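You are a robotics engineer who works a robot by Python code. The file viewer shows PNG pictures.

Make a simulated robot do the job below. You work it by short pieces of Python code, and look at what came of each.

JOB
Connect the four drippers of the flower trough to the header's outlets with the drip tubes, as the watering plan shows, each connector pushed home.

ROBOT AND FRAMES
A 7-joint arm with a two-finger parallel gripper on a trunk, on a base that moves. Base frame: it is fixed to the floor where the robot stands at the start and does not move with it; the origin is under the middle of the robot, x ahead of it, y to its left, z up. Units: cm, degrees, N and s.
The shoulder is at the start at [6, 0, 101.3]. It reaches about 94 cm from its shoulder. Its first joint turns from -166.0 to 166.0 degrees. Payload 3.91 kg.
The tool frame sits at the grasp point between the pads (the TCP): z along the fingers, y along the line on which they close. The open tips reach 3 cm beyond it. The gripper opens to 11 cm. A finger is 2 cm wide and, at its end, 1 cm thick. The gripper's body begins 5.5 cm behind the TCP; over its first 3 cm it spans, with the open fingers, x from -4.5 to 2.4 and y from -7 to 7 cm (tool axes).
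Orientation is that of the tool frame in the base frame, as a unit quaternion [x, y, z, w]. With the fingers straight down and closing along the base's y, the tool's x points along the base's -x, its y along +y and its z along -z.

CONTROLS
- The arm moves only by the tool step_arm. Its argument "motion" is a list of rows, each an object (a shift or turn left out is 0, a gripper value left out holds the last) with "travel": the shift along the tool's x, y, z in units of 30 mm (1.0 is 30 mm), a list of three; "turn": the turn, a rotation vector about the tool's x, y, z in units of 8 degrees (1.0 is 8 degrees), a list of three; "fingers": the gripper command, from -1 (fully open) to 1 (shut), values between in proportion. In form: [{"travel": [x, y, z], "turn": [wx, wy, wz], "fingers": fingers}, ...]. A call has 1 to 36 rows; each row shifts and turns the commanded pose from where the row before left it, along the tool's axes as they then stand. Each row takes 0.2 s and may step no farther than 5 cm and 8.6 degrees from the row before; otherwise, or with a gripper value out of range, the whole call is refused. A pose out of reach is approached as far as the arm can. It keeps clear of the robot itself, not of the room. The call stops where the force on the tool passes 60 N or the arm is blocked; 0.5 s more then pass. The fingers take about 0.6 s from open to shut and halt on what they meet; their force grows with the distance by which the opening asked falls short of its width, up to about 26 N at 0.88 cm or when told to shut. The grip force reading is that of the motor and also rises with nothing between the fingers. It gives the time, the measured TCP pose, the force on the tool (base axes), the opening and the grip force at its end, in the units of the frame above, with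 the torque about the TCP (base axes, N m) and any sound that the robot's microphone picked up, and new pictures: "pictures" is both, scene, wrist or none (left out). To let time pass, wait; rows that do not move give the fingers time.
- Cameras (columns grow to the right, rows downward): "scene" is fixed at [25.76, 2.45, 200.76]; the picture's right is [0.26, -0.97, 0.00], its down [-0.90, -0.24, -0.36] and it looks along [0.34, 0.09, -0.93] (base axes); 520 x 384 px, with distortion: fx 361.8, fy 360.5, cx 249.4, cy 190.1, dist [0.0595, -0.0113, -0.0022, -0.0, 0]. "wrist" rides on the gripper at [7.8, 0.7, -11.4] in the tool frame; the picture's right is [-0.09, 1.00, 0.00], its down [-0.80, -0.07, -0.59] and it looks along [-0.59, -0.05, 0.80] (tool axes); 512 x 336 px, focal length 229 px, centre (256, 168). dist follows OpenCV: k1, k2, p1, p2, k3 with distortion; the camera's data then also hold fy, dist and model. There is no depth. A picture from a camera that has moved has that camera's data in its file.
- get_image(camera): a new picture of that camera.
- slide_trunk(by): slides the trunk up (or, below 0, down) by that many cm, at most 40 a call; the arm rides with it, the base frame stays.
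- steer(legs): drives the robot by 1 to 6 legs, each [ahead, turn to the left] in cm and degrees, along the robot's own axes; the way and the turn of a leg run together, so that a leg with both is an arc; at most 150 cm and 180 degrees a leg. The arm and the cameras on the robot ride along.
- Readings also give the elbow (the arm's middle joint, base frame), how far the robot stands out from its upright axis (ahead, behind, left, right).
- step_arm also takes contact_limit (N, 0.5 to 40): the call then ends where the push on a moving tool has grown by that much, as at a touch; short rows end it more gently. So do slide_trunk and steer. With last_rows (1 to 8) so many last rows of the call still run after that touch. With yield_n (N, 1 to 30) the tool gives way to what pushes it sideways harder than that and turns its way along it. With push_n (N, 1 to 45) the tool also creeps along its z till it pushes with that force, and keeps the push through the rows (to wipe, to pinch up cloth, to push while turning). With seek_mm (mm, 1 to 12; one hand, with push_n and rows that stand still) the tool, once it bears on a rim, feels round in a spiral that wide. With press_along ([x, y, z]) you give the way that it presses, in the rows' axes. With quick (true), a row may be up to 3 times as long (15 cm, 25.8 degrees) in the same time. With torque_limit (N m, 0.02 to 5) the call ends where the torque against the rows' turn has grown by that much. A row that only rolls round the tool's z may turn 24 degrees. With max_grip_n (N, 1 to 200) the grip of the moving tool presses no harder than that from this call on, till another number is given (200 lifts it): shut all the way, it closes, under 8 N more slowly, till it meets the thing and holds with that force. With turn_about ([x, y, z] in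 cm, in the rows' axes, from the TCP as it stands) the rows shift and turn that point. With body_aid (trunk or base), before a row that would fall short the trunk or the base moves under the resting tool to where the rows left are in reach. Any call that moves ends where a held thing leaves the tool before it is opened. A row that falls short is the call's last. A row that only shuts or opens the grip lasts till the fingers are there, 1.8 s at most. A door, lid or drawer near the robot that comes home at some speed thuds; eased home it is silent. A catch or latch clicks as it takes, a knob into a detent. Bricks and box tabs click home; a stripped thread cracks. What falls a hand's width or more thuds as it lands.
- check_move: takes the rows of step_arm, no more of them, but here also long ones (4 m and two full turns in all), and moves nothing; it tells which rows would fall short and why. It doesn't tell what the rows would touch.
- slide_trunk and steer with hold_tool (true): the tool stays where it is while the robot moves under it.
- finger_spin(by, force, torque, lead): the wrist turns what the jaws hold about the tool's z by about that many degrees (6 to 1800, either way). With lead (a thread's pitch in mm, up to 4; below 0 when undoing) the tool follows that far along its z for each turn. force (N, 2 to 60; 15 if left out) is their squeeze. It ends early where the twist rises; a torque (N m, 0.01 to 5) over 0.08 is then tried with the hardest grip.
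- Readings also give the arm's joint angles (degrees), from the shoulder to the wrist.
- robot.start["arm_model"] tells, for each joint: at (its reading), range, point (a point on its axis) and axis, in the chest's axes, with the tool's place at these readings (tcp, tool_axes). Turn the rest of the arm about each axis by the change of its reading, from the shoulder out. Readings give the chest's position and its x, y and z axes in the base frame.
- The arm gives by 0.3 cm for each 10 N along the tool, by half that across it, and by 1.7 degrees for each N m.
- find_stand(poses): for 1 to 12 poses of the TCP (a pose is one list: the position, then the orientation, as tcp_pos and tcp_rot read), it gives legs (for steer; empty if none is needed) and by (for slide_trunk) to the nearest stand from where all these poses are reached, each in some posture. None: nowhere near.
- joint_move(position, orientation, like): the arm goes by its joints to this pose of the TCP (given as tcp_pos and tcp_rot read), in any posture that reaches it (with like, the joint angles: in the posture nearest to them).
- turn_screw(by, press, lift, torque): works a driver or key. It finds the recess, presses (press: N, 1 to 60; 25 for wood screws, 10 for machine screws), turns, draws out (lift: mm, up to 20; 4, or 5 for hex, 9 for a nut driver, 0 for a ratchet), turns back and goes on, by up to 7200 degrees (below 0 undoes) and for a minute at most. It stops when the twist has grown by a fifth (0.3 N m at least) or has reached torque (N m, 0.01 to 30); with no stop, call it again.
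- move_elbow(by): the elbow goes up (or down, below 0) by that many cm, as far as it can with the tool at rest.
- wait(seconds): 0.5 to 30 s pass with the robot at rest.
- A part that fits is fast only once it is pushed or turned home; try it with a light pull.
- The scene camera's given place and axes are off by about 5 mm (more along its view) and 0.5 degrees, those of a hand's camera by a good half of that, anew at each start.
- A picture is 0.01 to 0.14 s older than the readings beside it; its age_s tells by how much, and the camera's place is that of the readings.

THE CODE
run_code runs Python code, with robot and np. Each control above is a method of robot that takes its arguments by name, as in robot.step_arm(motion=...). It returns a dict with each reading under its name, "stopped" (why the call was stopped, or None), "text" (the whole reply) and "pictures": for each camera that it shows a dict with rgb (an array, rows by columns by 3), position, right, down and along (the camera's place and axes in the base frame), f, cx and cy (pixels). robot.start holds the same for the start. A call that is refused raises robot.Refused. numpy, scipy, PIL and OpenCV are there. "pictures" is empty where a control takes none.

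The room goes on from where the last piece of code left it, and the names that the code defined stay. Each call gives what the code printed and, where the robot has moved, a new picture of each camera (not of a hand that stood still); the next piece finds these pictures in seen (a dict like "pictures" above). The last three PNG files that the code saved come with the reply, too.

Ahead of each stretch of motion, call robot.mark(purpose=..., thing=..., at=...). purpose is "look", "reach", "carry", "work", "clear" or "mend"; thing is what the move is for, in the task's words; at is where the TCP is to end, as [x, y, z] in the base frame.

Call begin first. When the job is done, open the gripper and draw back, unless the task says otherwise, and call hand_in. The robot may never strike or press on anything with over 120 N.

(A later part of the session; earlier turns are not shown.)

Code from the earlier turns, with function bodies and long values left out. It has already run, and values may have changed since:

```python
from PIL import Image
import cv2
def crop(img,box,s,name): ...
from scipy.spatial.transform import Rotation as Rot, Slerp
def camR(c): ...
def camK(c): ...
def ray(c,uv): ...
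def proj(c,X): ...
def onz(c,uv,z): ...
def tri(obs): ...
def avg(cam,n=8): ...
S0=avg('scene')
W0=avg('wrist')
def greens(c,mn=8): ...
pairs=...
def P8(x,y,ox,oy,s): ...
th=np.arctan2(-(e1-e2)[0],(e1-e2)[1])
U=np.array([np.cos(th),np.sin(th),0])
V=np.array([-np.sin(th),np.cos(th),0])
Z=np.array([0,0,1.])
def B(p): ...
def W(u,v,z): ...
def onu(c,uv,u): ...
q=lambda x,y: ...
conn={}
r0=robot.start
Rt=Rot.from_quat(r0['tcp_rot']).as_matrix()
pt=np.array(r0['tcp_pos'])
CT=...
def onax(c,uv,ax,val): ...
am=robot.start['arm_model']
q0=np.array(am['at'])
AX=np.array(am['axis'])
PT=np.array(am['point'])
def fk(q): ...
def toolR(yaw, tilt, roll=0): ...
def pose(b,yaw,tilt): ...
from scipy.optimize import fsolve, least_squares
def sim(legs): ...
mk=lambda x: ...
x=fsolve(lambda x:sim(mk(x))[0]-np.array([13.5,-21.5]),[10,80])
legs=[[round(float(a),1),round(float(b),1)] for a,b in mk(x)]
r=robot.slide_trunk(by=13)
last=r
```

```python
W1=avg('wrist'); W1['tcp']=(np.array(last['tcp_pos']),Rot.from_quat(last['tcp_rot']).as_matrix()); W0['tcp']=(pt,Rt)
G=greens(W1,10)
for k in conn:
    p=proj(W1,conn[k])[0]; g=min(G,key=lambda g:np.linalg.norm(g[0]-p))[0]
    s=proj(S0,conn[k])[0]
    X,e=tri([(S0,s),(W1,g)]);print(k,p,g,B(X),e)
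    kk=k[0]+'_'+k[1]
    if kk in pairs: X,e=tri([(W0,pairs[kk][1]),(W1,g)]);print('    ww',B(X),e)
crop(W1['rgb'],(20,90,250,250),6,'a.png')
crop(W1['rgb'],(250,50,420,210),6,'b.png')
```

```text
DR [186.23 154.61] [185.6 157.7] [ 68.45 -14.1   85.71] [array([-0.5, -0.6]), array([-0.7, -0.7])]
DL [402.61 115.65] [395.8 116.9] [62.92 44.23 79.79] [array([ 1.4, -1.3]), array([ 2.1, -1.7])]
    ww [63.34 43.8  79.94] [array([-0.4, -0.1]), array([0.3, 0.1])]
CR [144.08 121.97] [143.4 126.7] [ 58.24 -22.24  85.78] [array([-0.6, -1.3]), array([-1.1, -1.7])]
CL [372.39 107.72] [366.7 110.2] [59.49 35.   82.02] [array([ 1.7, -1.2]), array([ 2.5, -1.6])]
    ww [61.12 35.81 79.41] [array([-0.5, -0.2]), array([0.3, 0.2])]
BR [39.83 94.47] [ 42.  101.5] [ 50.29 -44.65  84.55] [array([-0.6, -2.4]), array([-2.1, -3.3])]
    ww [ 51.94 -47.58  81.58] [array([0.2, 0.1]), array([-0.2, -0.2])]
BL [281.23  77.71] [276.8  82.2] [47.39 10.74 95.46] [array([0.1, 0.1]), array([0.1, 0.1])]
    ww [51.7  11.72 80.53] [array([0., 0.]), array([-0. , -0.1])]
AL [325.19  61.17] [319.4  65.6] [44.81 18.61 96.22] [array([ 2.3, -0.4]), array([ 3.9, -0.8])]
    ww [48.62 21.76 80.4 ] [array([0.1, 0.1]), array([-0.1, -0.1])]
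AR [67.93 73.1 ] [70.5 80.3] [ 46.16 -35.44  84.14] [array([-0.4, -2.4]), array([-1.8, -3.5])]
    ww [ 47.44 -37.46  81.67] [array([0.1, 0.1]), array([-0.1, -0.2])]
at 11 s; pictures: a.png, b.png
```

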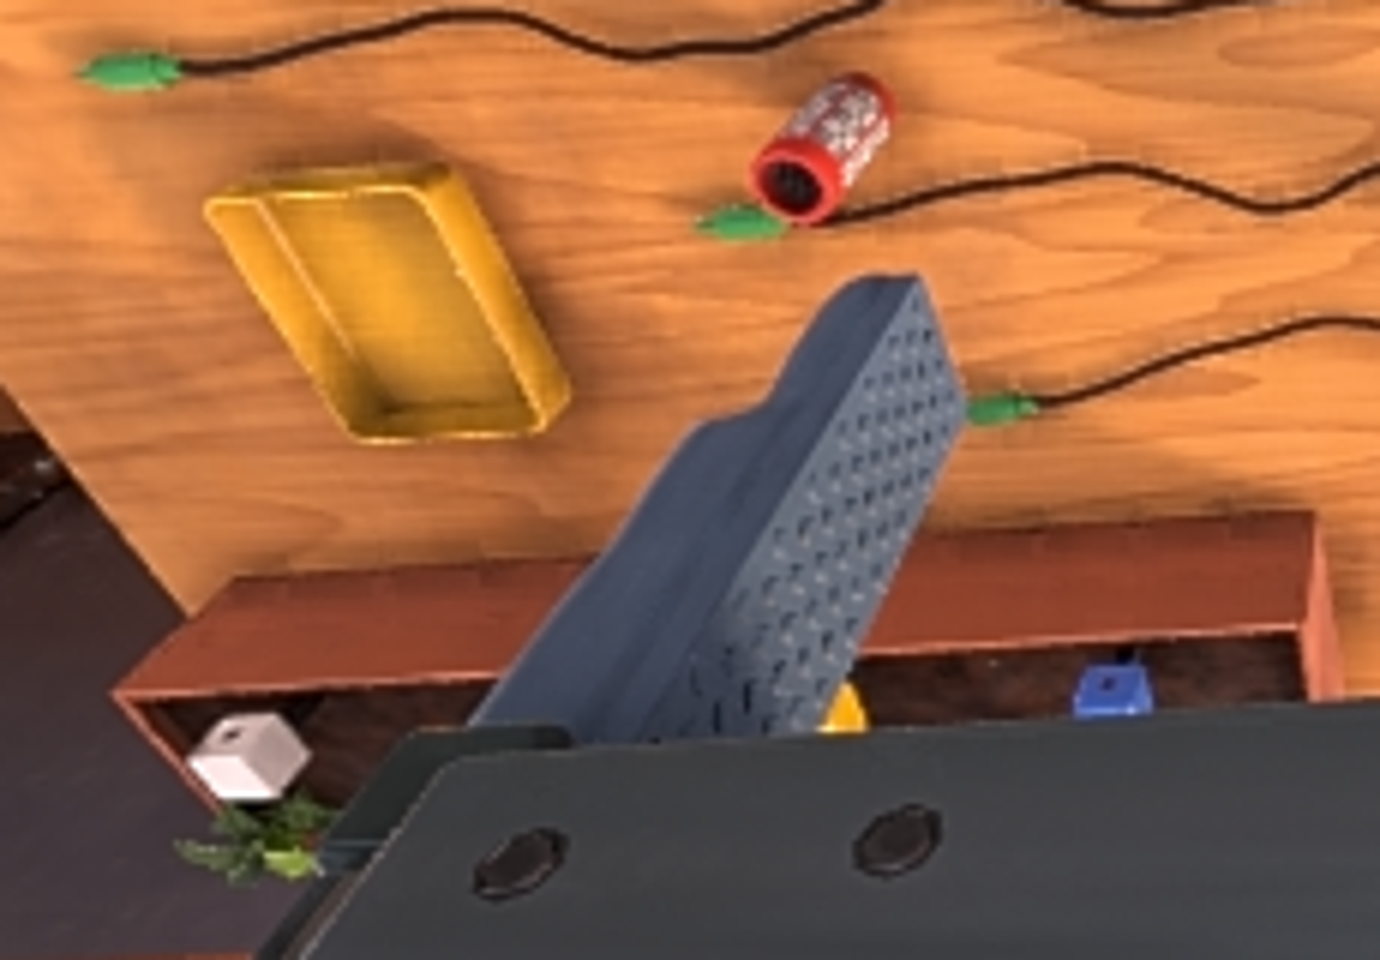

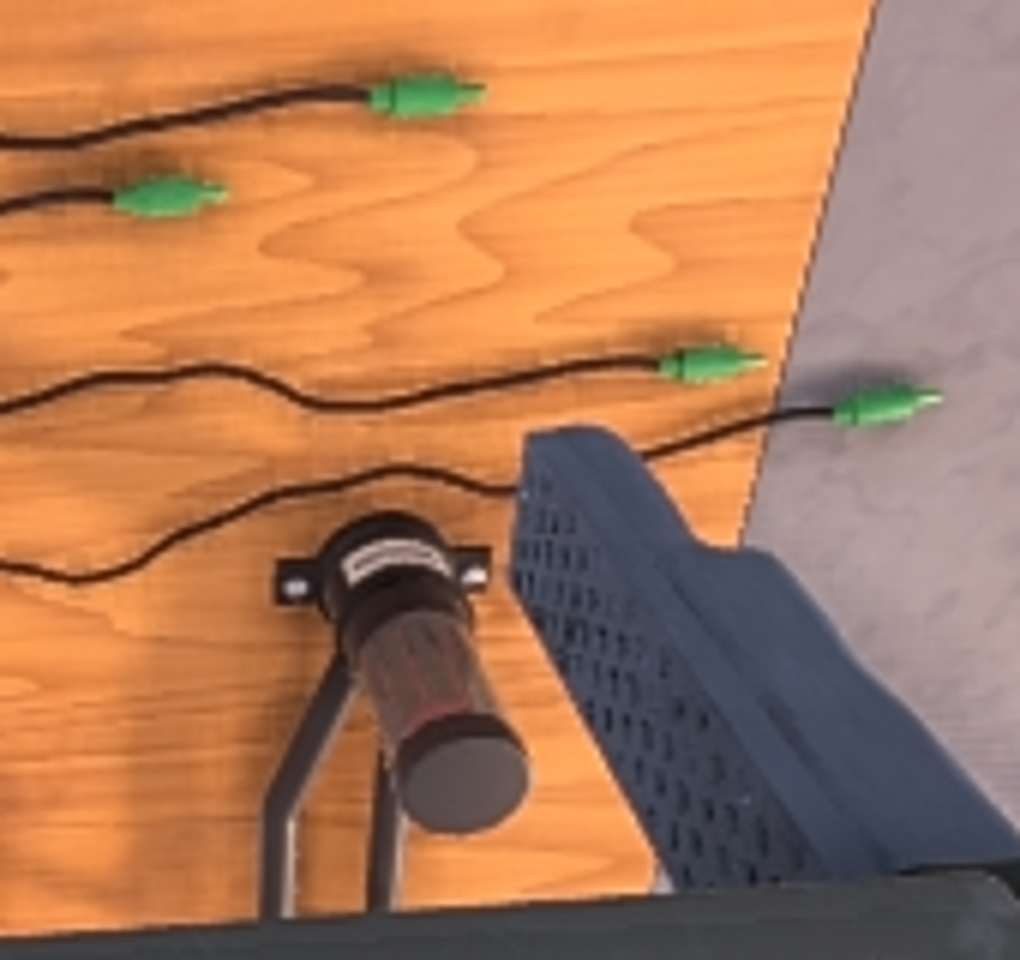

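```python
import json
VIEWS={'S':S0,'W0':W0,'W1':W1}
OBS=[]
sp=dict(DR=(273.1,192.1),DL=(102.3,218),CR=(299.5,221),CL=(126.2,225),BR=(370.3,245),BL=(193.4,249),AL=(163,258.6),AR=(342.8,258.6))
for k in sp:
    OBS.append((k,'S',sp[k],.4))
    g=min(G,key=lambda g:np.linalg.norm(g[0]-proj(W1,conn[k])[0]))[0]; OBS.append((k,'W1',tuple(g),1.5 if k in('DR','CR') else .4))
    if k[0]+'_'+k[1] in pairs: OBS.append((k,'W0',pairs[k[0]+'_'+k[1]][1],2 if k=='CL' else .4))
a1=lambda x,y:P8(x,y,20,90,6); b1=lambda x,y:P8(x,y,250,50,6); c0=lambda x,y:P8(x,y,0,0,3)
OBS+=[('blue','W1',a1(1108,684),.4),('blue','S',q(311,589),.4),('white','W1',a1(231,735),.4),('white','S',q(1066,574),.4),
('ttR','W1',a1(112,694),.5),('ttR','S',q(1197,600),.5),('ttL','W1',a1(1303,626),.5),('ttL','S',q(153,614),.5),('tbL','W1',a1(1314,511),.5),('tbL','S',q(163,681),.6),('tbR','W1',a1(235,578),.5),('tbR','S',q(1150,660),.8),
('sc1','W1',b1(295,586),.4),('sc1','S',P8(751,138,85,180,8),.4),('sc1','W0',c0(906,568),.4),('sc2','W1',b1(475,575),.4),('sc2','S',P8(558,140,85,180,8),.4),('sc2','W0',c0(1006,537),.4),
('ptop','W1',b1(464,785),.6),('ptop','S',P8(290,85,85,160,4),.6),('btop','W1',a1(790,183),.6),('btop','S',P8(231,471,255,170,8),.6)]
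FLAT=set(sp)
CAL=np.zeros(12);PTS={}
def cal(c,x=None):
    x=CAL if x is None else x
    e=x[:6] if 'dist' in c else x[6:12]
    R=camR(c);R2=R@Rot.from_rotvec(np.radians(e[3:])).as_matrix()
    d=dict(c);d['position']=np.array(c['position'])+R@e[:3];d['right'],d['down'],d['along']=R2.T;return d
PRI=[]
def BA(show=True):
    global CAL,PTS,ZC
    names=sorted({o[0] for o in OBS});ix={n:i for i,n in enumerate(names)}
    X0=[PTS[n] if n in PTS else tri([(cal(VIEWS[o[1]]),o[2]) for o in OBS if o[0]==n])[0] for n in names]
    byv={v:[o for o in OBS if o[1]==v] for v in VIEWS}
    def res(x):
        X=x[13:].reshape(-1,3);r=[x[:12]/np.array([.5,.5,1,.5,.5,.5,.3,.3,.4,.3,.3,.3])]
        for v,os in byv.items():
            if os: r.append(((proj(cal(VIEWS[v],x),X[[ix[o[0]] for o in os]])-np.array([o[2] for o in os]))/np.array([[o[3]] for o in os])).ravel())
        r.append(np.array([(X[ix[n],2]-x[12])/.05 for n in FLAT]))
        for f in PRI: r.append(np.atleast_1d(f({n:X[ix[n]] for n in names},x)))
        return np.concatenate(r)
    s=least_squares(res,np.concatenate([CAL,[81],np.ravel(X0)]),loss='soft_l1')
    sd=np.sqrt(np.diag(np.linalg.inv(s.jac.T@s.jac)))
    CAL=s.x[:12];ZC=s.x[12];PTS={n:s.x[13+3*i:16+3*i] for n,i in ix.items()}
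    print('rms',np.sqrt(np.mean(s.fun**2)),'cal',CAL,'sd',sd[:13],'ZC',ZC)
    if show:
        for n in (names if show is True else show): print(n,B(PTS[n]),sd[13+3*ix[n]:16+3*ix[n]])
BA()
```

```text
rms 0.39462656169918403 cal [ 0.3  -0.07 -0.41  0.5   0.12 -0.38  0.18  0.02  0.12  0.24  0.22  0.44] sd [0.51 0.48 0.59 0.26 0.27 0.36 0.3  0.28 0.37 0.26 0.26 0.31 0.54] ZC 80.9689842707367
AL [48.43 22.2  80.97] [0.21 0.29 0.54]
AR [ 47.26 -37.11  80.96] [0.49 0.62 0.54]
BL [51.44 12.28 80.97] [0.23 0.32 0.54]
BR [ 51.65 -46.97  80.98] [0.55 0.68 0.54]
CL [60.32 35.49 80.97] [0.2  0.29 0.54]
CR [ 60.41 -23.91  80.97] [0.42 0.53 0.54]
DL [62.89 43.76 80.96] [0.2  0.27 0.54]
DR [ 71.3  -15.28  80.97] [0.39 0.49 0.54]
blue [79.34 -9.32 92.49] [0.49 0.44 0.71]
btop [ 55.63 -17.41  88.59] [0.49 0.5  0.85]
ptop [69.49 21.96 97.41] [0.44 0.45 0.86]
sc1 [70.05 18.14 81.34] [0.29 0.31 0.65]
sc2 [70.28 26.71 80.93] [0.29 0.3  0.67]
tbL [79.43 -0.5  80.23] [0.68 0.43 1.11]
tbR [ 79.93 -60.81  79.45] [0.87 0.93 0.87]
ttL [79.57 -0.45 89.12] [0.57 0.41 0.88]
ttR [ 79.1  -59.57  89.3 ] [0.75 0.83 0.69]
white [ 79.2  -51.12  92.63] [0.67 0.74 0.64]
at 11 s; pictures: none, as the robot has not moved
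```

```python
from scipy.interpolate import CubicSpline
def cur(): return np.array(last['tcp_pos'],float),Rot.from_quat(last['tcp_rot']).as_matrix()
def fval(w): return float(np.clip(1-2*w/11,-1,1))
def bez(P,t):
    P=[np.array(p,float) for p in P]
    while len(P)>1: P=[(1-t)[:,None]*a+t[:,None]*b for a,b in zip(P[:-1],P[1:])]
    return P[0]
def sstep(s): s=np.clip(s,0,1);return s*s*(3-2*s)
def path(p1,R1,via=(),v=3.6,w=7.0,rs=(0,1),nmin=2,start=None):
    p0,R0=cur() if start is None else start
    C=bez([p0]+list(via)+[p1],np.linspace(0,1,400));L=np.r_[0,np.cumsum(np.linalg.norm(np.diff(C,axis=0),axis=1))]+np.arange(400)*1e-9
    rv=Rot.from_matrix(R1@R0.T).as_rotvec()
    for n in range(nmin,200):
        k=np.arange(n)+.5; sp_=np.minimum(1,np.minimum(k,n-k)/2.5); s=np.r_[0,np.cumsum(sp_)]/sp_.sum()
        ps=np.array([np.interp(s*L[-1],L,C[:,i]) for i in range(3)]).T
        sr=np.clip((s-rs[0])/(rs[1]-rs[0]),0,1)
        if np.linalg.norm(np.diff(ps,axis=0),axis=1).max()<=v and np.degrees(np.linalg.norm(rv))*np.diff(sr).max()<=w: break
    return [(p,Rot.from_rotvec(rv*a).as_matrix()@R0) for p,a in zip(ps,sr)]
def rows(pp,w0=None,w1=None):
    out=[]
    for i,((p,R),(p2,R2)) in enumerate(zip(pp[:-1],pp[1:])):
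        d={'travel':[float(a) for a in R.T@(p2-p)/3],'turn':[float(a) for a in np.degrees(Rot.from_matrix(R.T@R2).as_rotvec())/8]}
        if w1 is not None: d['fingers']=fval(w1 if w0 is None else w0+(w1-w0)*min(1,(i+1)/max(1,.6*len(pp))))
        out.append(d)
    return out
def ang(R):
    l=R[:,1];d=np.cross(l,Z);d/=np.linalg.norm(d)
    return np.degrees([np.arctan2(d@V,d@U),np.arctan2(R[:,2]@d,-R[2,2]),np.arcsin(l[2])])
SKIP=('tcp_pos','tcp_rot','wrist_force','elbow','robot x','stands out','chest','trunk')
def rep(r):
    p,R=np.array(r['tcp_pos']),Rot.from_quat(r['tcp_rot']).as_matrix()
    print('tcpB',B(p),'ang',ang(R),'F_B',B(np.array(r['wrist_force'])),'|',' | '.join(l for l in r['text'].split('\n') if not l.startswith(SKIP)),'| chest z',r['chest position'][2])
def run(rw,**k):
    global last
    for i in range(0,len(rw),36):
        last=robot.step_arm(motion=rw[i:i+36],**k);rep(last)
        if last['stopped']: break
    return last
def mark(pu,thing,p): robot.mark(purpose=pu,thing=thing,at=[round(float(a),1) for a in p])
def snap(name,n=6):
    c=avg('wrist',n);c['tcp']=cur();VIEWS[name]=c;return c
def chk(rw):
    for_=robot.check_move(motion=rw[:36]);print('check:',for_['text'])
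print('body edge',onax(CT,(7,335),0,2.4),onax(CT,(62,272),0,2.4),onax(CT,(511,322),0,2.4))
R1=toolR(-84,20); p1=PTS['DR']-(2.4+8)*R1[:,2]
pp=path(p1,R1,via=[p1-14*R1[:,2]-4*U]); rw=rows(pp,11,3.2);print(len(rw));chk(rw)
mark('reach','connector of the rear drip tube',p1)
run(rw);print('err',B(cur()[0]-p1))
c=snap('W2');crop(c['rgb'],(0,0,512,240),3,'a.png')
```

```text
body edge [ 2.4  -5.27 -9.59] [ 2.4  -5.02 -8.17] [ 2.4   5.09 -9.68]
17
check: every row is in reach
tcpB [ 70.87 -11.9   90.64] ang [-83.79  20.23  -0.26] F_B [ 0.19 -0.06 -0.3 ] | t: 15.1 | wrist_torque: [0.0, 0.0, 0.0] | gripper_width: 3.2 | gripper_force: 0.0 | joint angles: [-33.3, 50.7, -23.0, 97.9, -3.4, 38.3, 105.1] | joints allow a turn about the tool's z of: [110.0, -320.0] | chest z 114.27
err [-0.06 -0.15 -0.1 ]
at 15 s; pictures: scene, wrist, a.png
```

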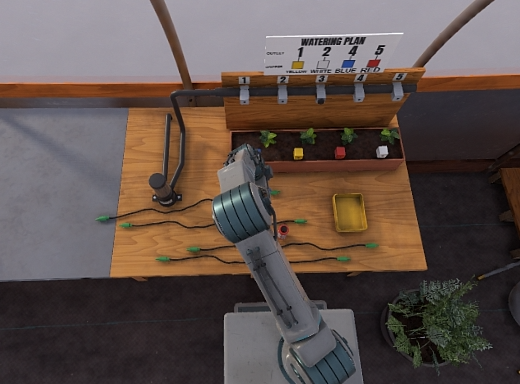

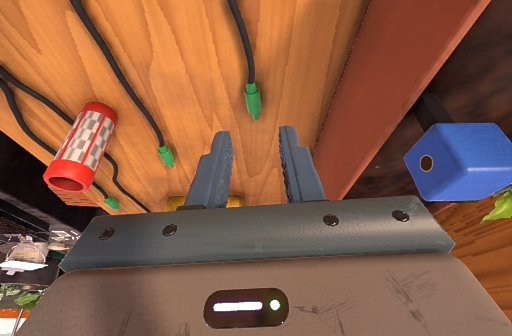

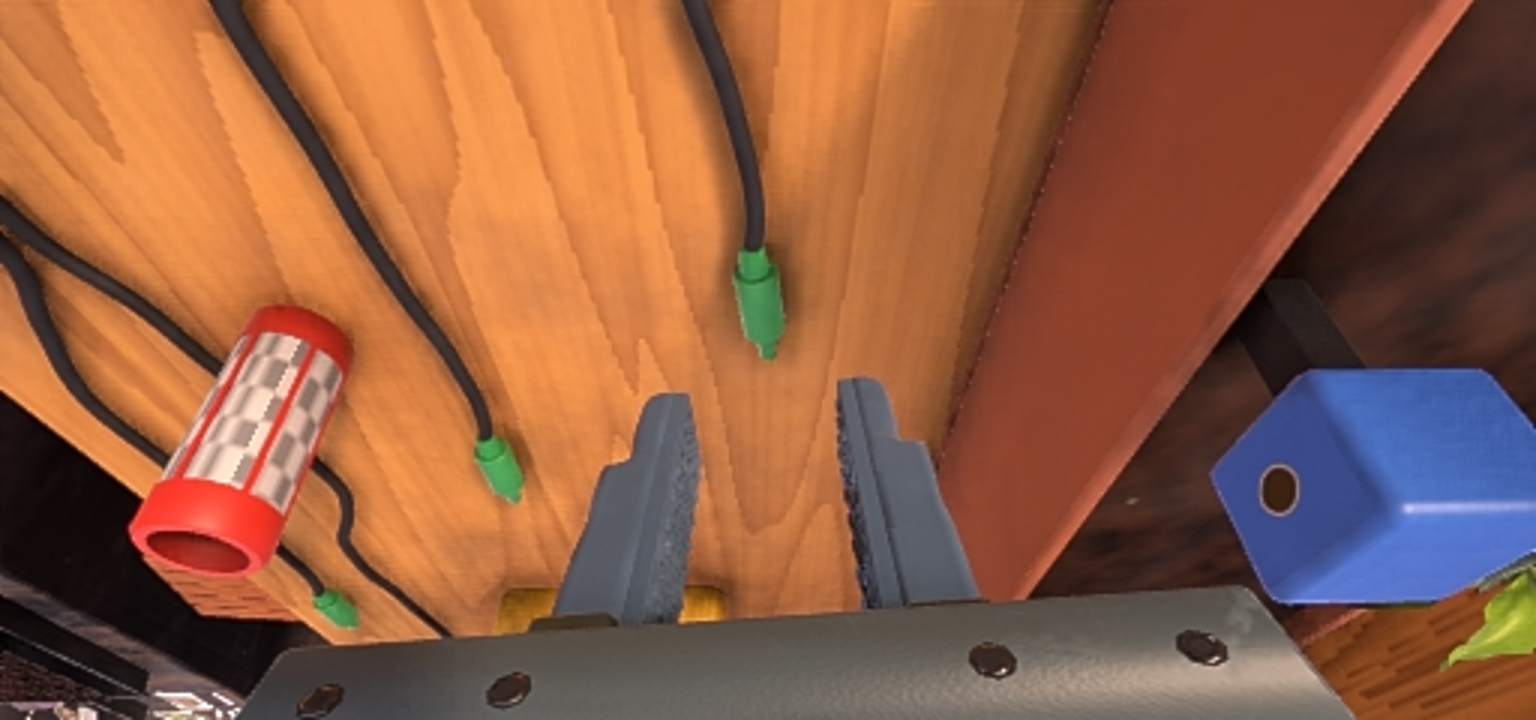

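```python
def zoom(c,ctr,half,name,s=None,pts=(),lines=()):
    hx,hy=(half,half) if np.isscalar(half) else half
    x0,y0=int(ctr[0]-hx),int(ctr[1]-hy);s=s or max(1,int(900/(2*hx)))
    im=np.array(Image.fromarray(c['rgb']).crop((x0,y0,x0+2*hx,y0+2*hy)).resize((2*hx*s,2*hy*s),Image.BICUBIC))
    f=lambda p:(int(round((p[0]-x0+.5)*s)),int(round((p[1]-y0+.5)*s)))
    for p in pts: cv2.drawMarker(im,f(p),(255,0,255),cv2.MARKER_CROSS,10,1)
    for L in lines: cv2.polylines(im,[np.array([f(p) for p in L],np.int32)],True,(255,255,255),1)
    if name: Image.fromarray(im).save(name);print(name,'origin',x0,y0,'scale',s)
    return im
c=VIEWS['W2']
zoom(c,(253,101),30,'a.png');zoom(c,(452,162),60,'b.png');zoom(c,(257,140),50,'c.png')
print(greens(c))
```

```text
a.png origin 223 71 scale 15
b.png origin 392 102 scale 7
c.png origin 207 90 scale 9
[(array([252.8,  99.4]), array([245,  83,  16,  36, 375], dtype=int32)), (array([166.2, 155.3]), array([159, 146,  15,  21, 190], dtype=int32)), (array([111.5, 202.4]), array([105, 197,  13,  12,  94], dtype=int32))]
at 15 s; pictures: a.png, b.png, c.png
```

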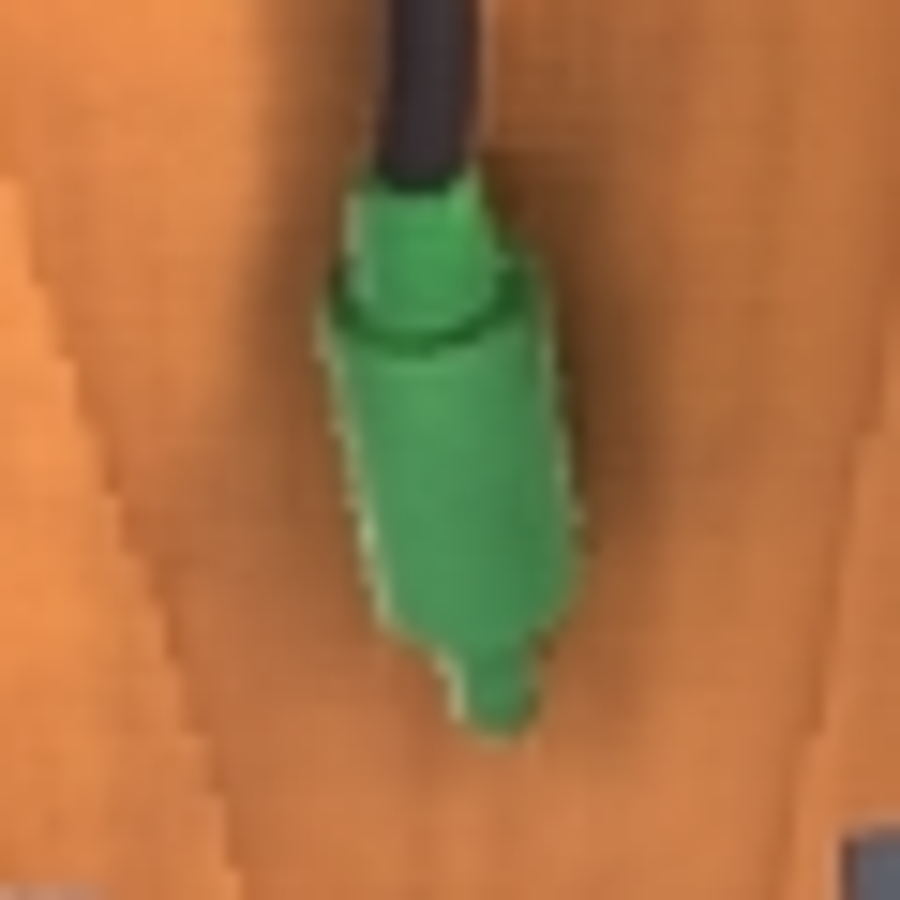

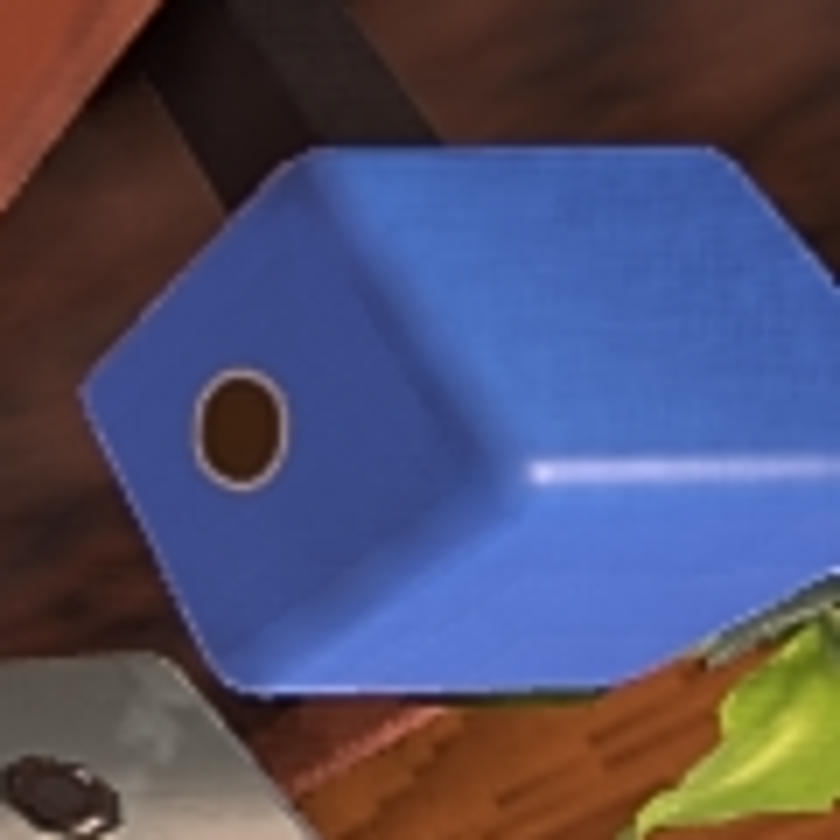

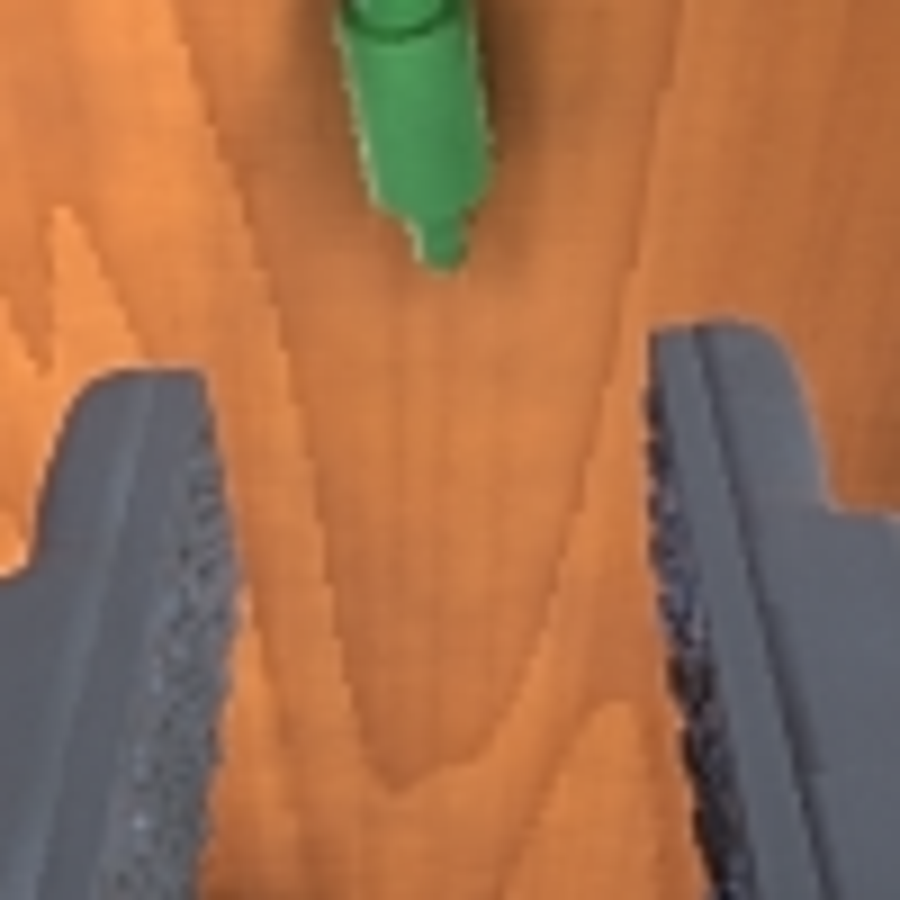

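```python
OBS+=[('blue','W2',P8(240,429,392,102,7),.5),('DR','W2',(252.8,99.4),1.5),('CR','W2',(166.2,155.3),1.2),('BR','W2',(111.5,202.4),1.2),('btop','W2',c0(197,552),2)]
FING=[(-5.5,c0(518,408)),(5.5,c0(1014,367)),(-1.6,P8(203,370,207,90,9)),(1.6,P8(650,327,207,90,9))]
def fingpri(P,x):
    c=cal(CT,x);a=[onax(c,uv,2,2.65) for y,uv in FING]
    return [(a[0][1]+a[1][1])/.08,(a[2][1]+a[3][1])/.06,(a[0][0]-a[1][0])/.06,(a[2][0]-a[3][0])/.06]
PRI=[fingpri]
BA()
print([onax(cal(CT),uv,2,2.65) for y,uv in FING])
DIM=np.array([.7,2.6,.5,.9,.3,1.3]) # rb,Lb,rc,Lc,rs,Ls ; origin at the shoulder
def hulls(c,p,d,D):
    e1=np.cross(d,[.01,.02,1.]);e1/=np.linalg.norm(e1);e2=np.cross(d,e1);a=np.linspace(0,2*np.pi,32,endpoint=False);ring=np.outer(np.cos(a),e1)+np.outer(np.sin(a),e2)
    return [cv2.convexHull(proj(c,np.vstack([p+d*s0+ring*r,p+d*s1+ring*r])).astype(np.float32))[:,0] for r,s0,s1 in ((D[0],-D[1],0),(D[2],-D[1]-D[3],-D[1]),(D[4],0,D[5]))]
def contour(c,uv,half=45,s=6):
    x0,y0=int(uv[0])-half,int(uv[1])-half
    im=np.array(Image.fromarray(c['rgb']).crop((x0,y0,x0+2*half,y0+2*half))).astype(np.float32)
    g=cv2.resize(im[...,1]-np.maximum(im[...,0],im[...,2]),None,fx=s,fy=s,interpolation=cv2.INTER_CUBIC)
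    cs,_=cv2.findContours((g>14).astype(np.uint8),cv2.RETR_EXTERNAL,cv2.CHAIN_APPROX_NONE)
    cs=[k for k in cs if cv2.contourArea(k)>25*s*s]
    k=min(cs,key=lambda k:np.linalg.norm(k[:,0].mean(0)-half*s))[::4,0]
    return (k+.5)/s-.5+[x0,y0]
def sdist(H,K): return np.array([max(cv2.pointPolygonTest(h,(float(a),float(b)),True) for h in H) for a,b in K])
def dirB(yaw,pit=0): a,b=np.radians([yaw,pit]);return W(np.cos(a)*np.cos(b),np.sin(a)*np.cos(b),np.sin(b))
def lsq(f,x0,st):
    st=np.array(st,float)
    J=lambda x:np.array([(f(x+e*st)-f(x-e*st))/(2*(e*st).sum()) for e in np.eye(len(x))]).T
    return least_squares(f,np.array(x0,float),jac=J,loss='cauchy',f_scale=.7,x_scale=st,max_nfev=40)
c=cal(VIEWS['W2']);K=contour(c,(253,100));b=B(PTS['DR'])
s=lsq(lambda x:sdist(hulls(c,W(x[0],x[1],ZC),dirB(x[2]),x[3:]),K),[b[0]+.1,b[1]-1.3,-84,*DIM],[.01,.01,.3]+[.01]*6);print(s.x,np.std(s.fun))
zoom(c,(253,101),30,'a.png',lines=hulls(c,W(s.x[0],s.x[1],ZC),dirB(s.x[2]),s.x[3:]))
for p in [(78,392),(305,147),(515,470),(228,692)]: print(B(onu(c,P8(*p,392,102,7),PTS['blue']@U)))
for p in [(240,368),(240,491),(193,429),(288,429)]: print('hole',B(onu(c,P8(*p,392,102,7),PTS['blue']@U)))
```

```text
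rms 3.669123620893908 cal [ 0.46 -0.03 -0.56  0.51  0.05 -0.44 -0.03 -0.05 -0.09  0.16  0.38  0.4 ] sd [0.54 0.47 0.36 0.23 0.26 0.16 0.06 0.26 0.25 0.14 0.17 0.14 0.37] ZC 81.0753212812518
AL [48.31 22.15 81.07] [0.13 0.12 0.38]
AR [ 47.24 -37.16  81.07] [0.15 0.26 0.37]
BL [51.34 12.23 81.07] [0.12 0.12 0.38]
BR [ 51.62 -46.98  81.08] [0.18 0.29 0.37]
CL [60.21 35.49 81.08] [0.18 0.2  0.38]
CR [ 60.42 -23.99  81.08] [0.13 0.24 0.37]
DL [62.77 43.78 81.07] [0.18 0.21 0.38]
DR [ 71.26 -15.3   81.08] [0.13 0.21 0.37]
blue [79.13 -9.31 92.84] [0.19 0.15 0.33]
btop [ 55.55 -17.45  88.85] [0.14 0.17 0.37]
ptop [69.38 21.92 97.57] [0.41 0.37 0.78]
sc1 [69.96 18.12 81.48] [0.24 0.16 0.5 ]
sc2 [70.18 26.71 81.08] [0.26 0.2  0.53]
tbL [79.31 -0.5  80.47] [0.58 0.23 0.95]
tbR [ 79.97 -60.81  79.55] [0.58 0.55 0.69]
ttL [79.45 -0.47 89.33] [0.48 0.21 0.74]
ttR [ 79.12 -59.58  89.4 ] [0.4  0.41 0.51]
white [ 79.19 -51.13  92.76] [0.34 0.34 0.46]
[array([ 0.87, -5.65,  2.65]), array([0.81, 5.64, 2.65]), array([ 0.86, -1.69,  2.65]), array([0.9 , 1.7 , 2.65])]
[ 71.43 -16.54 -81.82   0.65   2.26   0.42   0.62   0.24   1.09] 0.21087974100111206
a.png origin 223 71 scale 15
[ 79.13 -10.48  91.68]
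[79.13 -7.83 91.65]
[79.13 -7.83 94.16]
[ 79.13 -10.43  94.28]
hole [79.13 -9.08 92.5 ]
hole [79.13 -9.55 93.19]
hole [79.13 -9.66 92.6 ]
hole [79.13 -8.98 93.08]
at 15 s; pictures: a.png
```

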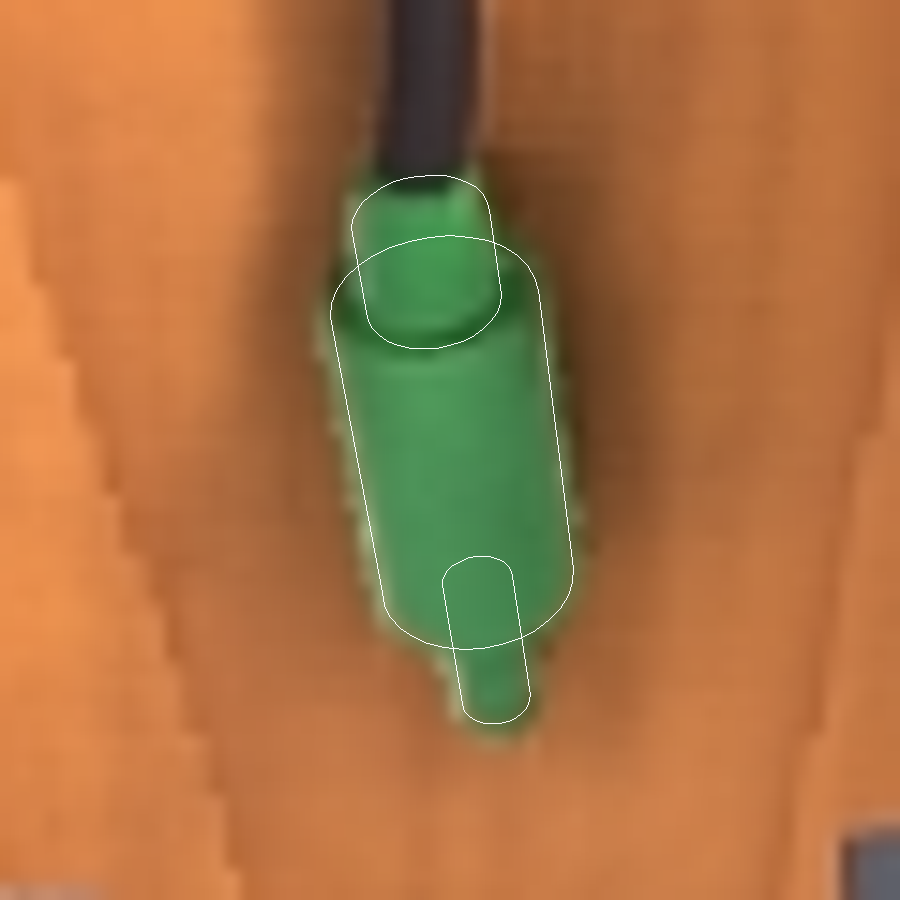

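```python
OBS=[(('AR',)+o[1:]) if o[:2]==('BR','W2') else o for o in OBS];BA(['blue','DR'])
def contour(c,uv,half=45,s=6,thr=0):
    x0,y0=int(uv[0])-half,int(uv[1])-half
    im=np.array(Image.fromarray(c['rgb']).crop((x0,y0,x0+2*half,y0+2*half))).astype(np.float32)
    g=cv2.resize(im[...,1]-np.maximum(im[...,0],im[...,2]),None,fx=s,fy=s,interpolation=cv2.INTER_CUBIC)
    core=cv2.dilate((g>22).astype(np.uint8),np.ones((s+1,s+1),np.uint8))
    cs,_=cv2.findContours((g>thr).astype(np.uint8)&core,cv2.RETR_EXTERNAL,cv2.CHAIN_APPROX_NONE)
    cs=[k for k in cs if cv2.contourArea(k)>25*s*s]
    k=min(cs,key=lambda k:np.linalg.norm(k[:,0].mean(0)-half*s))[::4,0]
    return (k+.5)/s-.5+[x0,y0]
c=cal(VIEWS['W2']);K=contour(c,(253,100))
s=lsq(lambda x:sdist(hulls(c,W(x[0],x[1],ZC),dirB(x[2]),x[3:]),K),s.x,[.01,.01,.3]+[.01]*6);print(s.x,np.std(s.fun));DIM=s.x[3:].copy()
sh=W(s.x[0],s.x[1],ZC);yaw=s.x[2];R1=toolR(yaw,20)
pg=sh-2.3*dirB(yaw);pg[2]=ZC-.7+3.0
mark('reach','connector of the rear drip tube',pg)
run(rows(path(pg+1.3*Z,R1,via=[pg+4*Z],v=2.5)))
run(rows(path(pg-.8*Z,R1,v=.15)),contact_limit=2.5)
print('want',B(pg))
c=snap('W3');zoom(c,(255,150),50,'a.png',lines=hulls(cal(c),sh,dirB(yaw),DIM))
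```

```text
rms 0.404974663922402 cal [ 0.37 -0.07 -0.69  0.51  0.14 -0.48  0.    0.01 -0.09  0.19  0.29  0.35] sd [0.5  0.47 0.35 0.23 0.24 0.16 0.06 0.25 0.25 0.14 0.16 0.14 0.36] ZC 81.08568109796798
blue [79.18 -9.38 92.85] [0.18 0.15 0.32]
DR [ 71.27 -15.38  81.08] [0.13 0.2  0.36]
[ 71.42 -16.59 -81.88   0.68   2.29   0.46   0.61   0.27   1.1 ] 0.22156675049837746
tcpB [ 71.34 -14.21  84.77] ang [-82.05  19.96   0.24] F_B [0.18 0.26 0.2 ] | t: 16.3 | wrist_torque: [-0.05, 0.0, 0.04] | gripper_width: 3.2 | gripper_force: 0.1 | joint angles: [-30.2, 57.2, -21.8, 97.8, -3.0, 30.4, 103.1] | joints allow a turn about the tool's z of: [120.0, -320.0] | chest z 114.27
tcpB [ 71.14 -14.37  83.11] ang [-81.84  20.01   0.36] F_B [ 0.03 -0.95  0.8 ] | t: 19.8 | wrist_torque: [0.0, 0.01, 0.0] | gripper_width: 3.19 | gripper_force: 0.1 | joint angles: [-30.1, 59.0, -21.6, 97.5, -2.6, 29.1, 103.3] | joints allow a turn about the tool's z of: [120.0, -320.0] | stopped in row 15: the force on the tool changed by as much as was asked; the commanded pose now lies on the row's line, as far along as the tool got | chest z 114.27
want [ 71.1  -14.32  83.39]
a.png origin 205 100 scale 9
at 20 s; pictures: scene, wrist, a.png
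```

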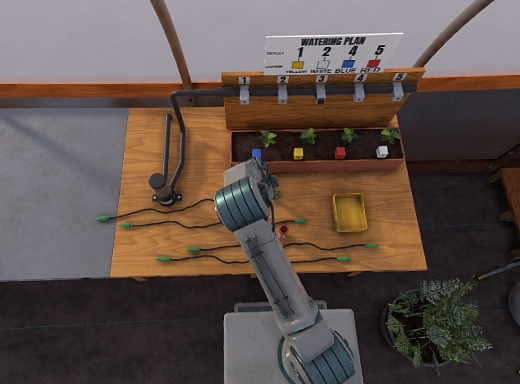

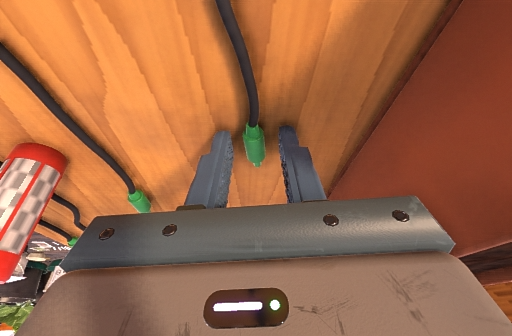

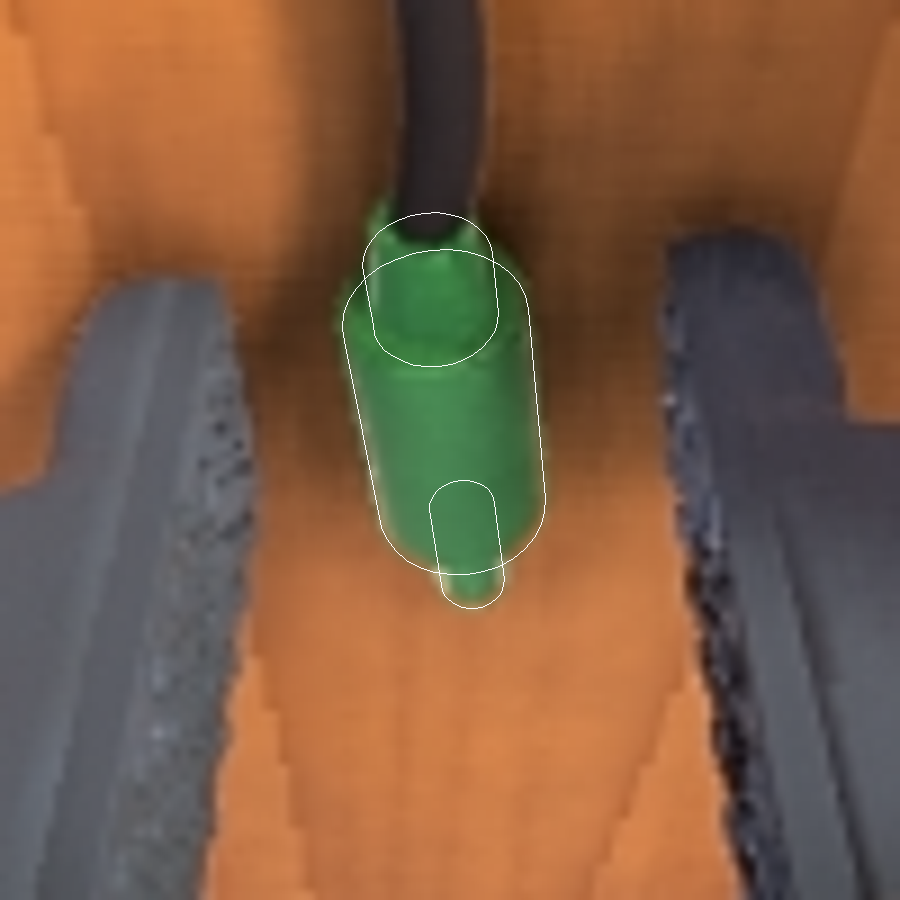

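```python
ZG=83.17
p,R=cur()
run(rows([(p,R),(p+.06*Z,R)],w1=1.8)+[{'fingers':1.0}])
c=snap('W4')
def fitheld(c,x0=None,name='a.png'):
    # connector in the tool frame: shoulder x,y,z, tilt, yaw
    ct=cal(CT);ct['rgb']=c['rgb'];K=contour(ct,(255,146),thr=10)
    x0=np.array([-1.45,0,2.75,20,0]) if x0 is None else x0
    dd=lambda x:np.array([-np.cos(np.radians(x[3])),np.sin(np.radians(x[4])),np.sin(np.radians(x[3]))])
    s=lsq(lambda x:np.r_[sdist(hulls(ct,x[:3],dd(x),DIM),K),(x-x0)/[.3,.3,.1,2,2]],x0,[.01,.01,.01,.3,.3])
    print('held',s.x,np.std(s.fun))
    if name: zoom(ct,(255,150),50,name,lines=hulls(ct,s.x[:3],dd(s.x),DIM))
    return s.x[:3],dd(s.x)
# joint fit of the lying connector in two views
c2,c3=cal(VIEWS['W2']),cal(VIEWS['W3']);K2=contour(c2,(253,100));K3=contour(c3,(254,145))
s2=lsq(lambda x:np.r_[sdist(hulls(c2,W(*x[:3]),dirB(x[3]),x[4:]),K2),sdist(hulls(c3,W(*x[:3]),dirB(x[3]),x[4:]),K3)],[*B(sh),yaw,*DIM],[.01]*3+[.3]+[.01]*6);print(s2.x,np.std(s2.fun))
p,R=cur();print('pred',R.T@(W(*s2.x[:3])-p))
hs,hd=fitheld(c)
```

```text
tcpB [ 71.15 -14.27  83.27] ang [-81.84  20.01   0.36] F_B [0.12 0.07 1.3 ] | t: 20.8 | wrist_torque: [-0.01, 0.02, -0.01] | gripper_width: 1.25 | gripper_force: 25.7 | joint angles: [-30.1, 58.9, -21.6, 97.5, -2.6, 29.2, 103.3] | joints allow a turn about the tool's z of: [120.0, -320.0] | chest z 114.27
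[ 71.44 -16.88  80.78 -81.64   0.68   2.39   0.44   0.58   0.27   1.12] 0.604101533949791
pred [-1.62 -0.1   3.23]
held [-2.03 -0.07  3.72 13.94  0.37] 1.25138703668099
a.png origin 205 100 scale 9
at 21 s; pictures: scene, wrist, a.png
```

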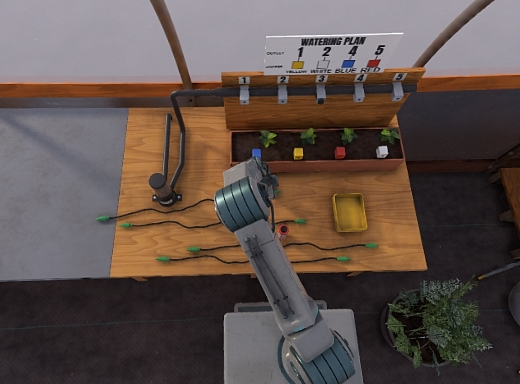

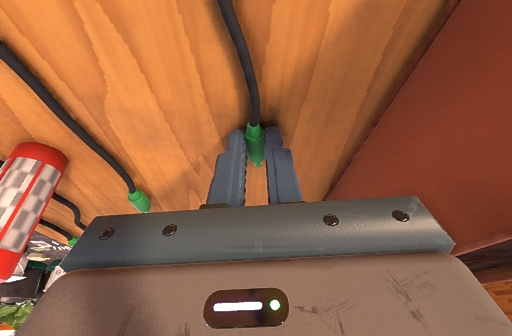

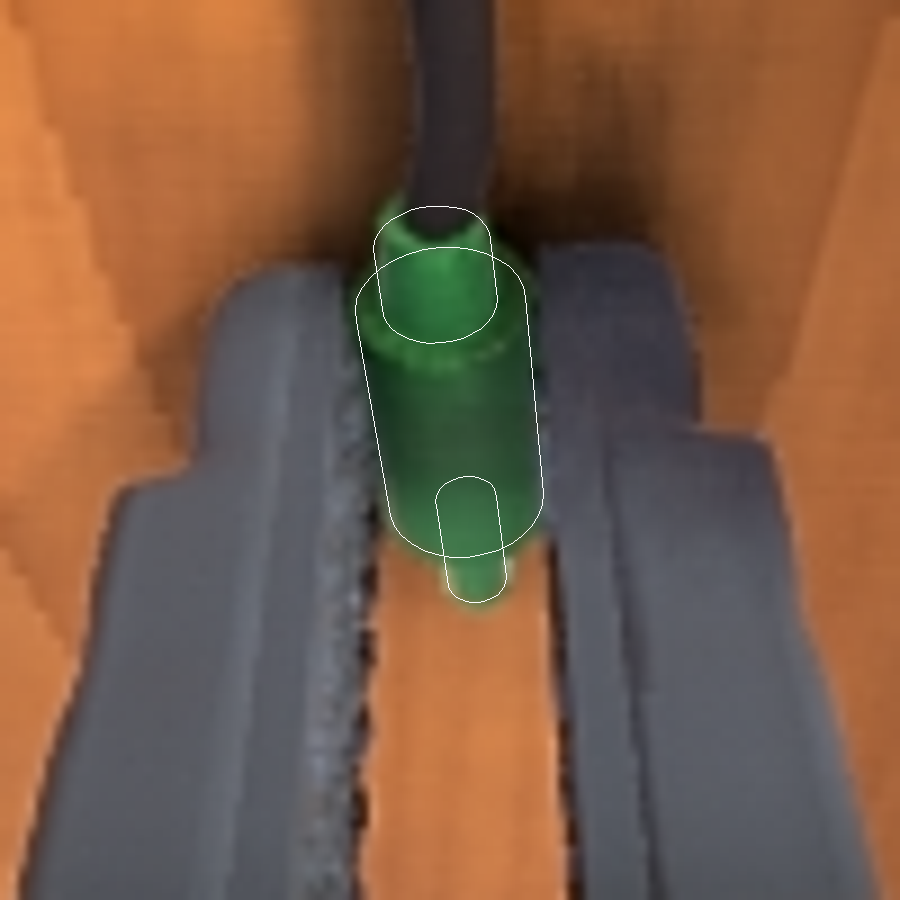

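```python
PRI=[fingpri,lambda P,x:(x[12]-80.75)/.1];BA(['blue','white','CR'])
DIM=np.array([.69,2.4,.45,.6,.27,1.13])
p,R=cur();hs=R.T@(W(*s2.x[:3])-p);hs[1]=0;hd=R.T@dirB(ang(R)[0]);print(hs,hd)
R1=toolR(0,20);p1=PTS['blue']-U*(DIM[5]+2.0)-R1@hs
mark('carry','drip tube connector to the blue dripper',p1)
pp=path(p1,R1,via=[p+9*Z-1.5*U,p1-4*U],rs=(.15,1));rw=rows(pp);print(len(rw))
run(rw)
c=snap('W5');zoom(c,(255,160),50,'a.png',pts=proj(cal(c),PTS['blue']),lines=hulls(cal(CT),hs,hd,DIM))
```

```text
rms 0.4125114835820525 cal [ 0.35 -0.06 -0.59  0.46  0.17 -0.47 -0.01 -0.17  0.08  0.2   0.26  0.36] sd [0.5  0.47 0.33 0.22 0.24 0.16 0.06 0.18 0.16 0.15 0.16 0.14 0.1 ] ZC 80.77304306965443
blue [79.17 -9.43 92.6 ] [0.18 0.14 0.19]
white [ 79.25 -51.4   92.49] [0.33 0.3  0.31]
CR [ 60.38 -24.18  80.78] [0.12 0.19 0.11]
[-1.62  0.    3.23] [-0.94  0.    0.34]
17
tcpB [73.41 -9.53 95.1 ] ang [-0.28 19.55 -0.01] F_B [ 0.05 -0.54  0.  ] | t: 24.7 | wrist_torque: [0.01, 0.0, -0.02] | gripper_width: 1.25 | gripper_force: 25.8 | joint angles: [-9.0, 38.4, 5.0, 109.0, -29.6, 15.5, 41.1] | joints allow a turn about the tool's z of: [220.0, -250.0] | chest z 114.27
a.png origin 205 110 scale 9
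at 25 s; pictures: scene, wrist, a.png
```

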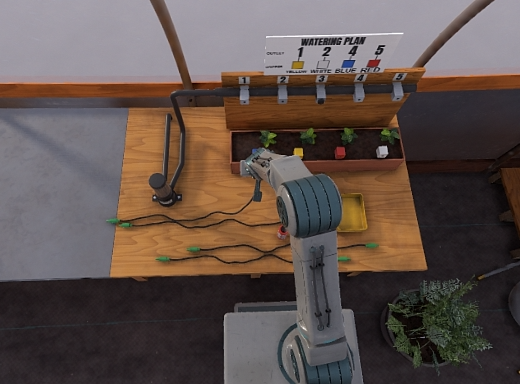

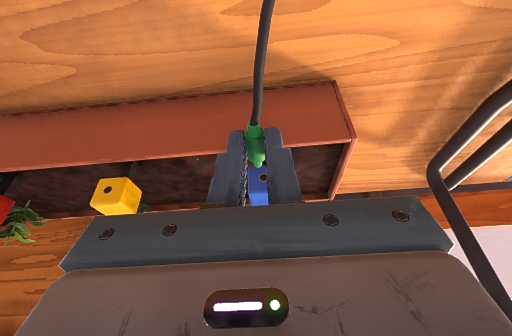

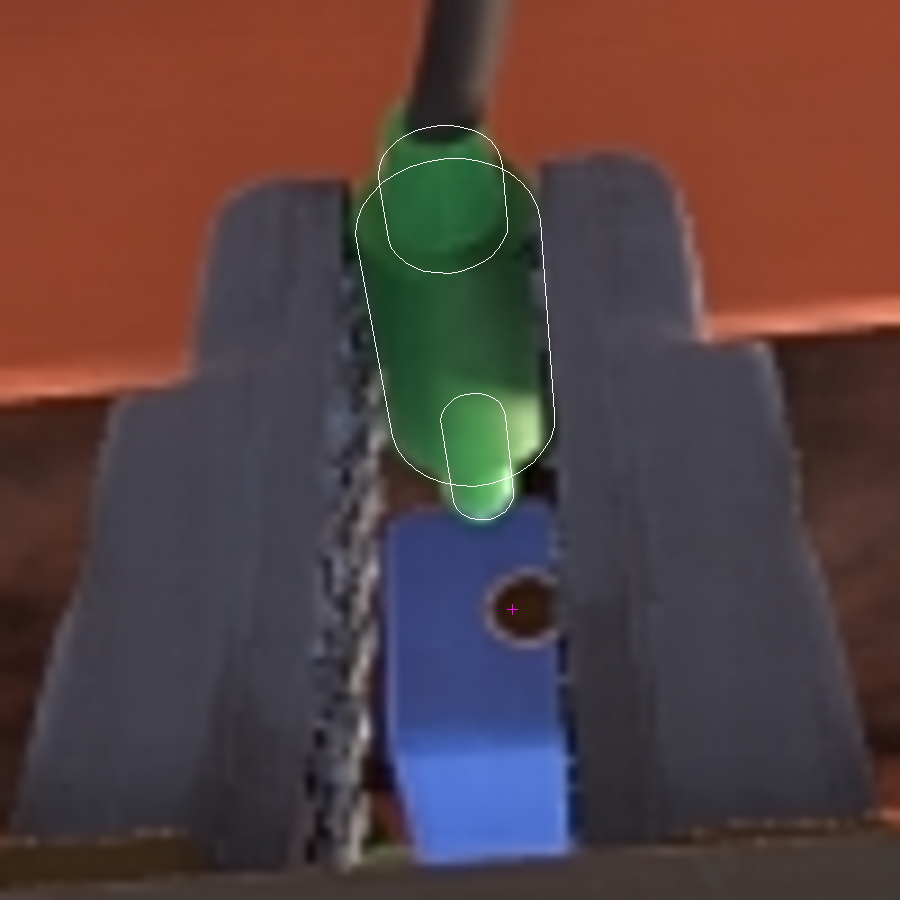

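```python
def darkc(c,uv,r=6):
    x0,y0=int(round(uv[0]))-r,int(round(uv[1]))-r
    g=c['rgb'][y0:y0+2*r+1,x0:x0+2*r+1].astype(np.float32).max(2);s=8
    g=cv2.resize(g,None,fx=s,fy=s,interpolation=cv2.INTER_CUBIC);t=(g[r*s-12:r*s+20,r*s-12:r*s+20].min()+np.median(g))/2
    n,l,st,ce=cv2.connectedComponentsWithStats((g<t).astype(np.uint8));i=1+np.argmin(np.linalg.norm(ce[1:]-(r+.5)*s,axis=1))
    return tuple((ce[i]+.5)/s-.5+[x0,y0])
c=VIEWS['W5'];y5=darkc(c,(108,189));print(y5)
OBS+=[('blue','W5',P8(527,608,205,110,9),.5),('yellow','W5',y5,.5),('yellow','S',q(562,584),.4)]
BA(['blue','yellow','white'])
# trough top edge direction
cc=cal(c);im=c['rgb'].astype(float)[...,0];E=[]
for x in list(range(10,200,10))+list(range(292,345,8)):
    y0=int(175-x*0.108);col=im[y0-8:y0+8,x-1:x+2].mean(1);g=-np.diff(col);i=np.argmax(g);w=np.clip(g[max(i-1,0):i+2],0,None);y=y0-8+.5+(np.arange(max(i-1,0),max(i-1,0)+len(w))*w).sum()/w.sum();E.append(B(onz(cc,(x,y),89)))
E=np.array(E);k=np.polyfit(E[:,1],E[:,0],1);print('edge yaw',-np.degrees(k[0]),k[1],np.std(np.polyval(k,E[:,1])-E[:,0]))
S=avg('scene',4);crop(S['rgb'],(85,140,385,290),5,'b.png')
```

```text
(np.float64(107.40356856455493), np.float64(189.3561547714515))
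rms 0.41213585474366954 cal [ 0.35 -0.04 -0.51  0.46  0.14 -0.52 -0.03 -0.21  0.07  0.18  0.34  0.33] sd [0.5  0.47 0.29 0.22 0.23 0.14 0.04 0.15 0.11 0.12 0.1  0.13 0.1 ] ZC 80.77595089803197
blue [79.06 -9.3  92.65] [0.1  0.05 0.17]
yellow [ 79.31 -23.34  92.47] [0.22 0.11 0.17]
white [ 79.26 -51.27  92.5 ] [0.33 0.26 0.31]
edge yaw 0.0464269272959996 79.79496183209542 0.010081828387726045
at 27 s; pictures: b.png
```

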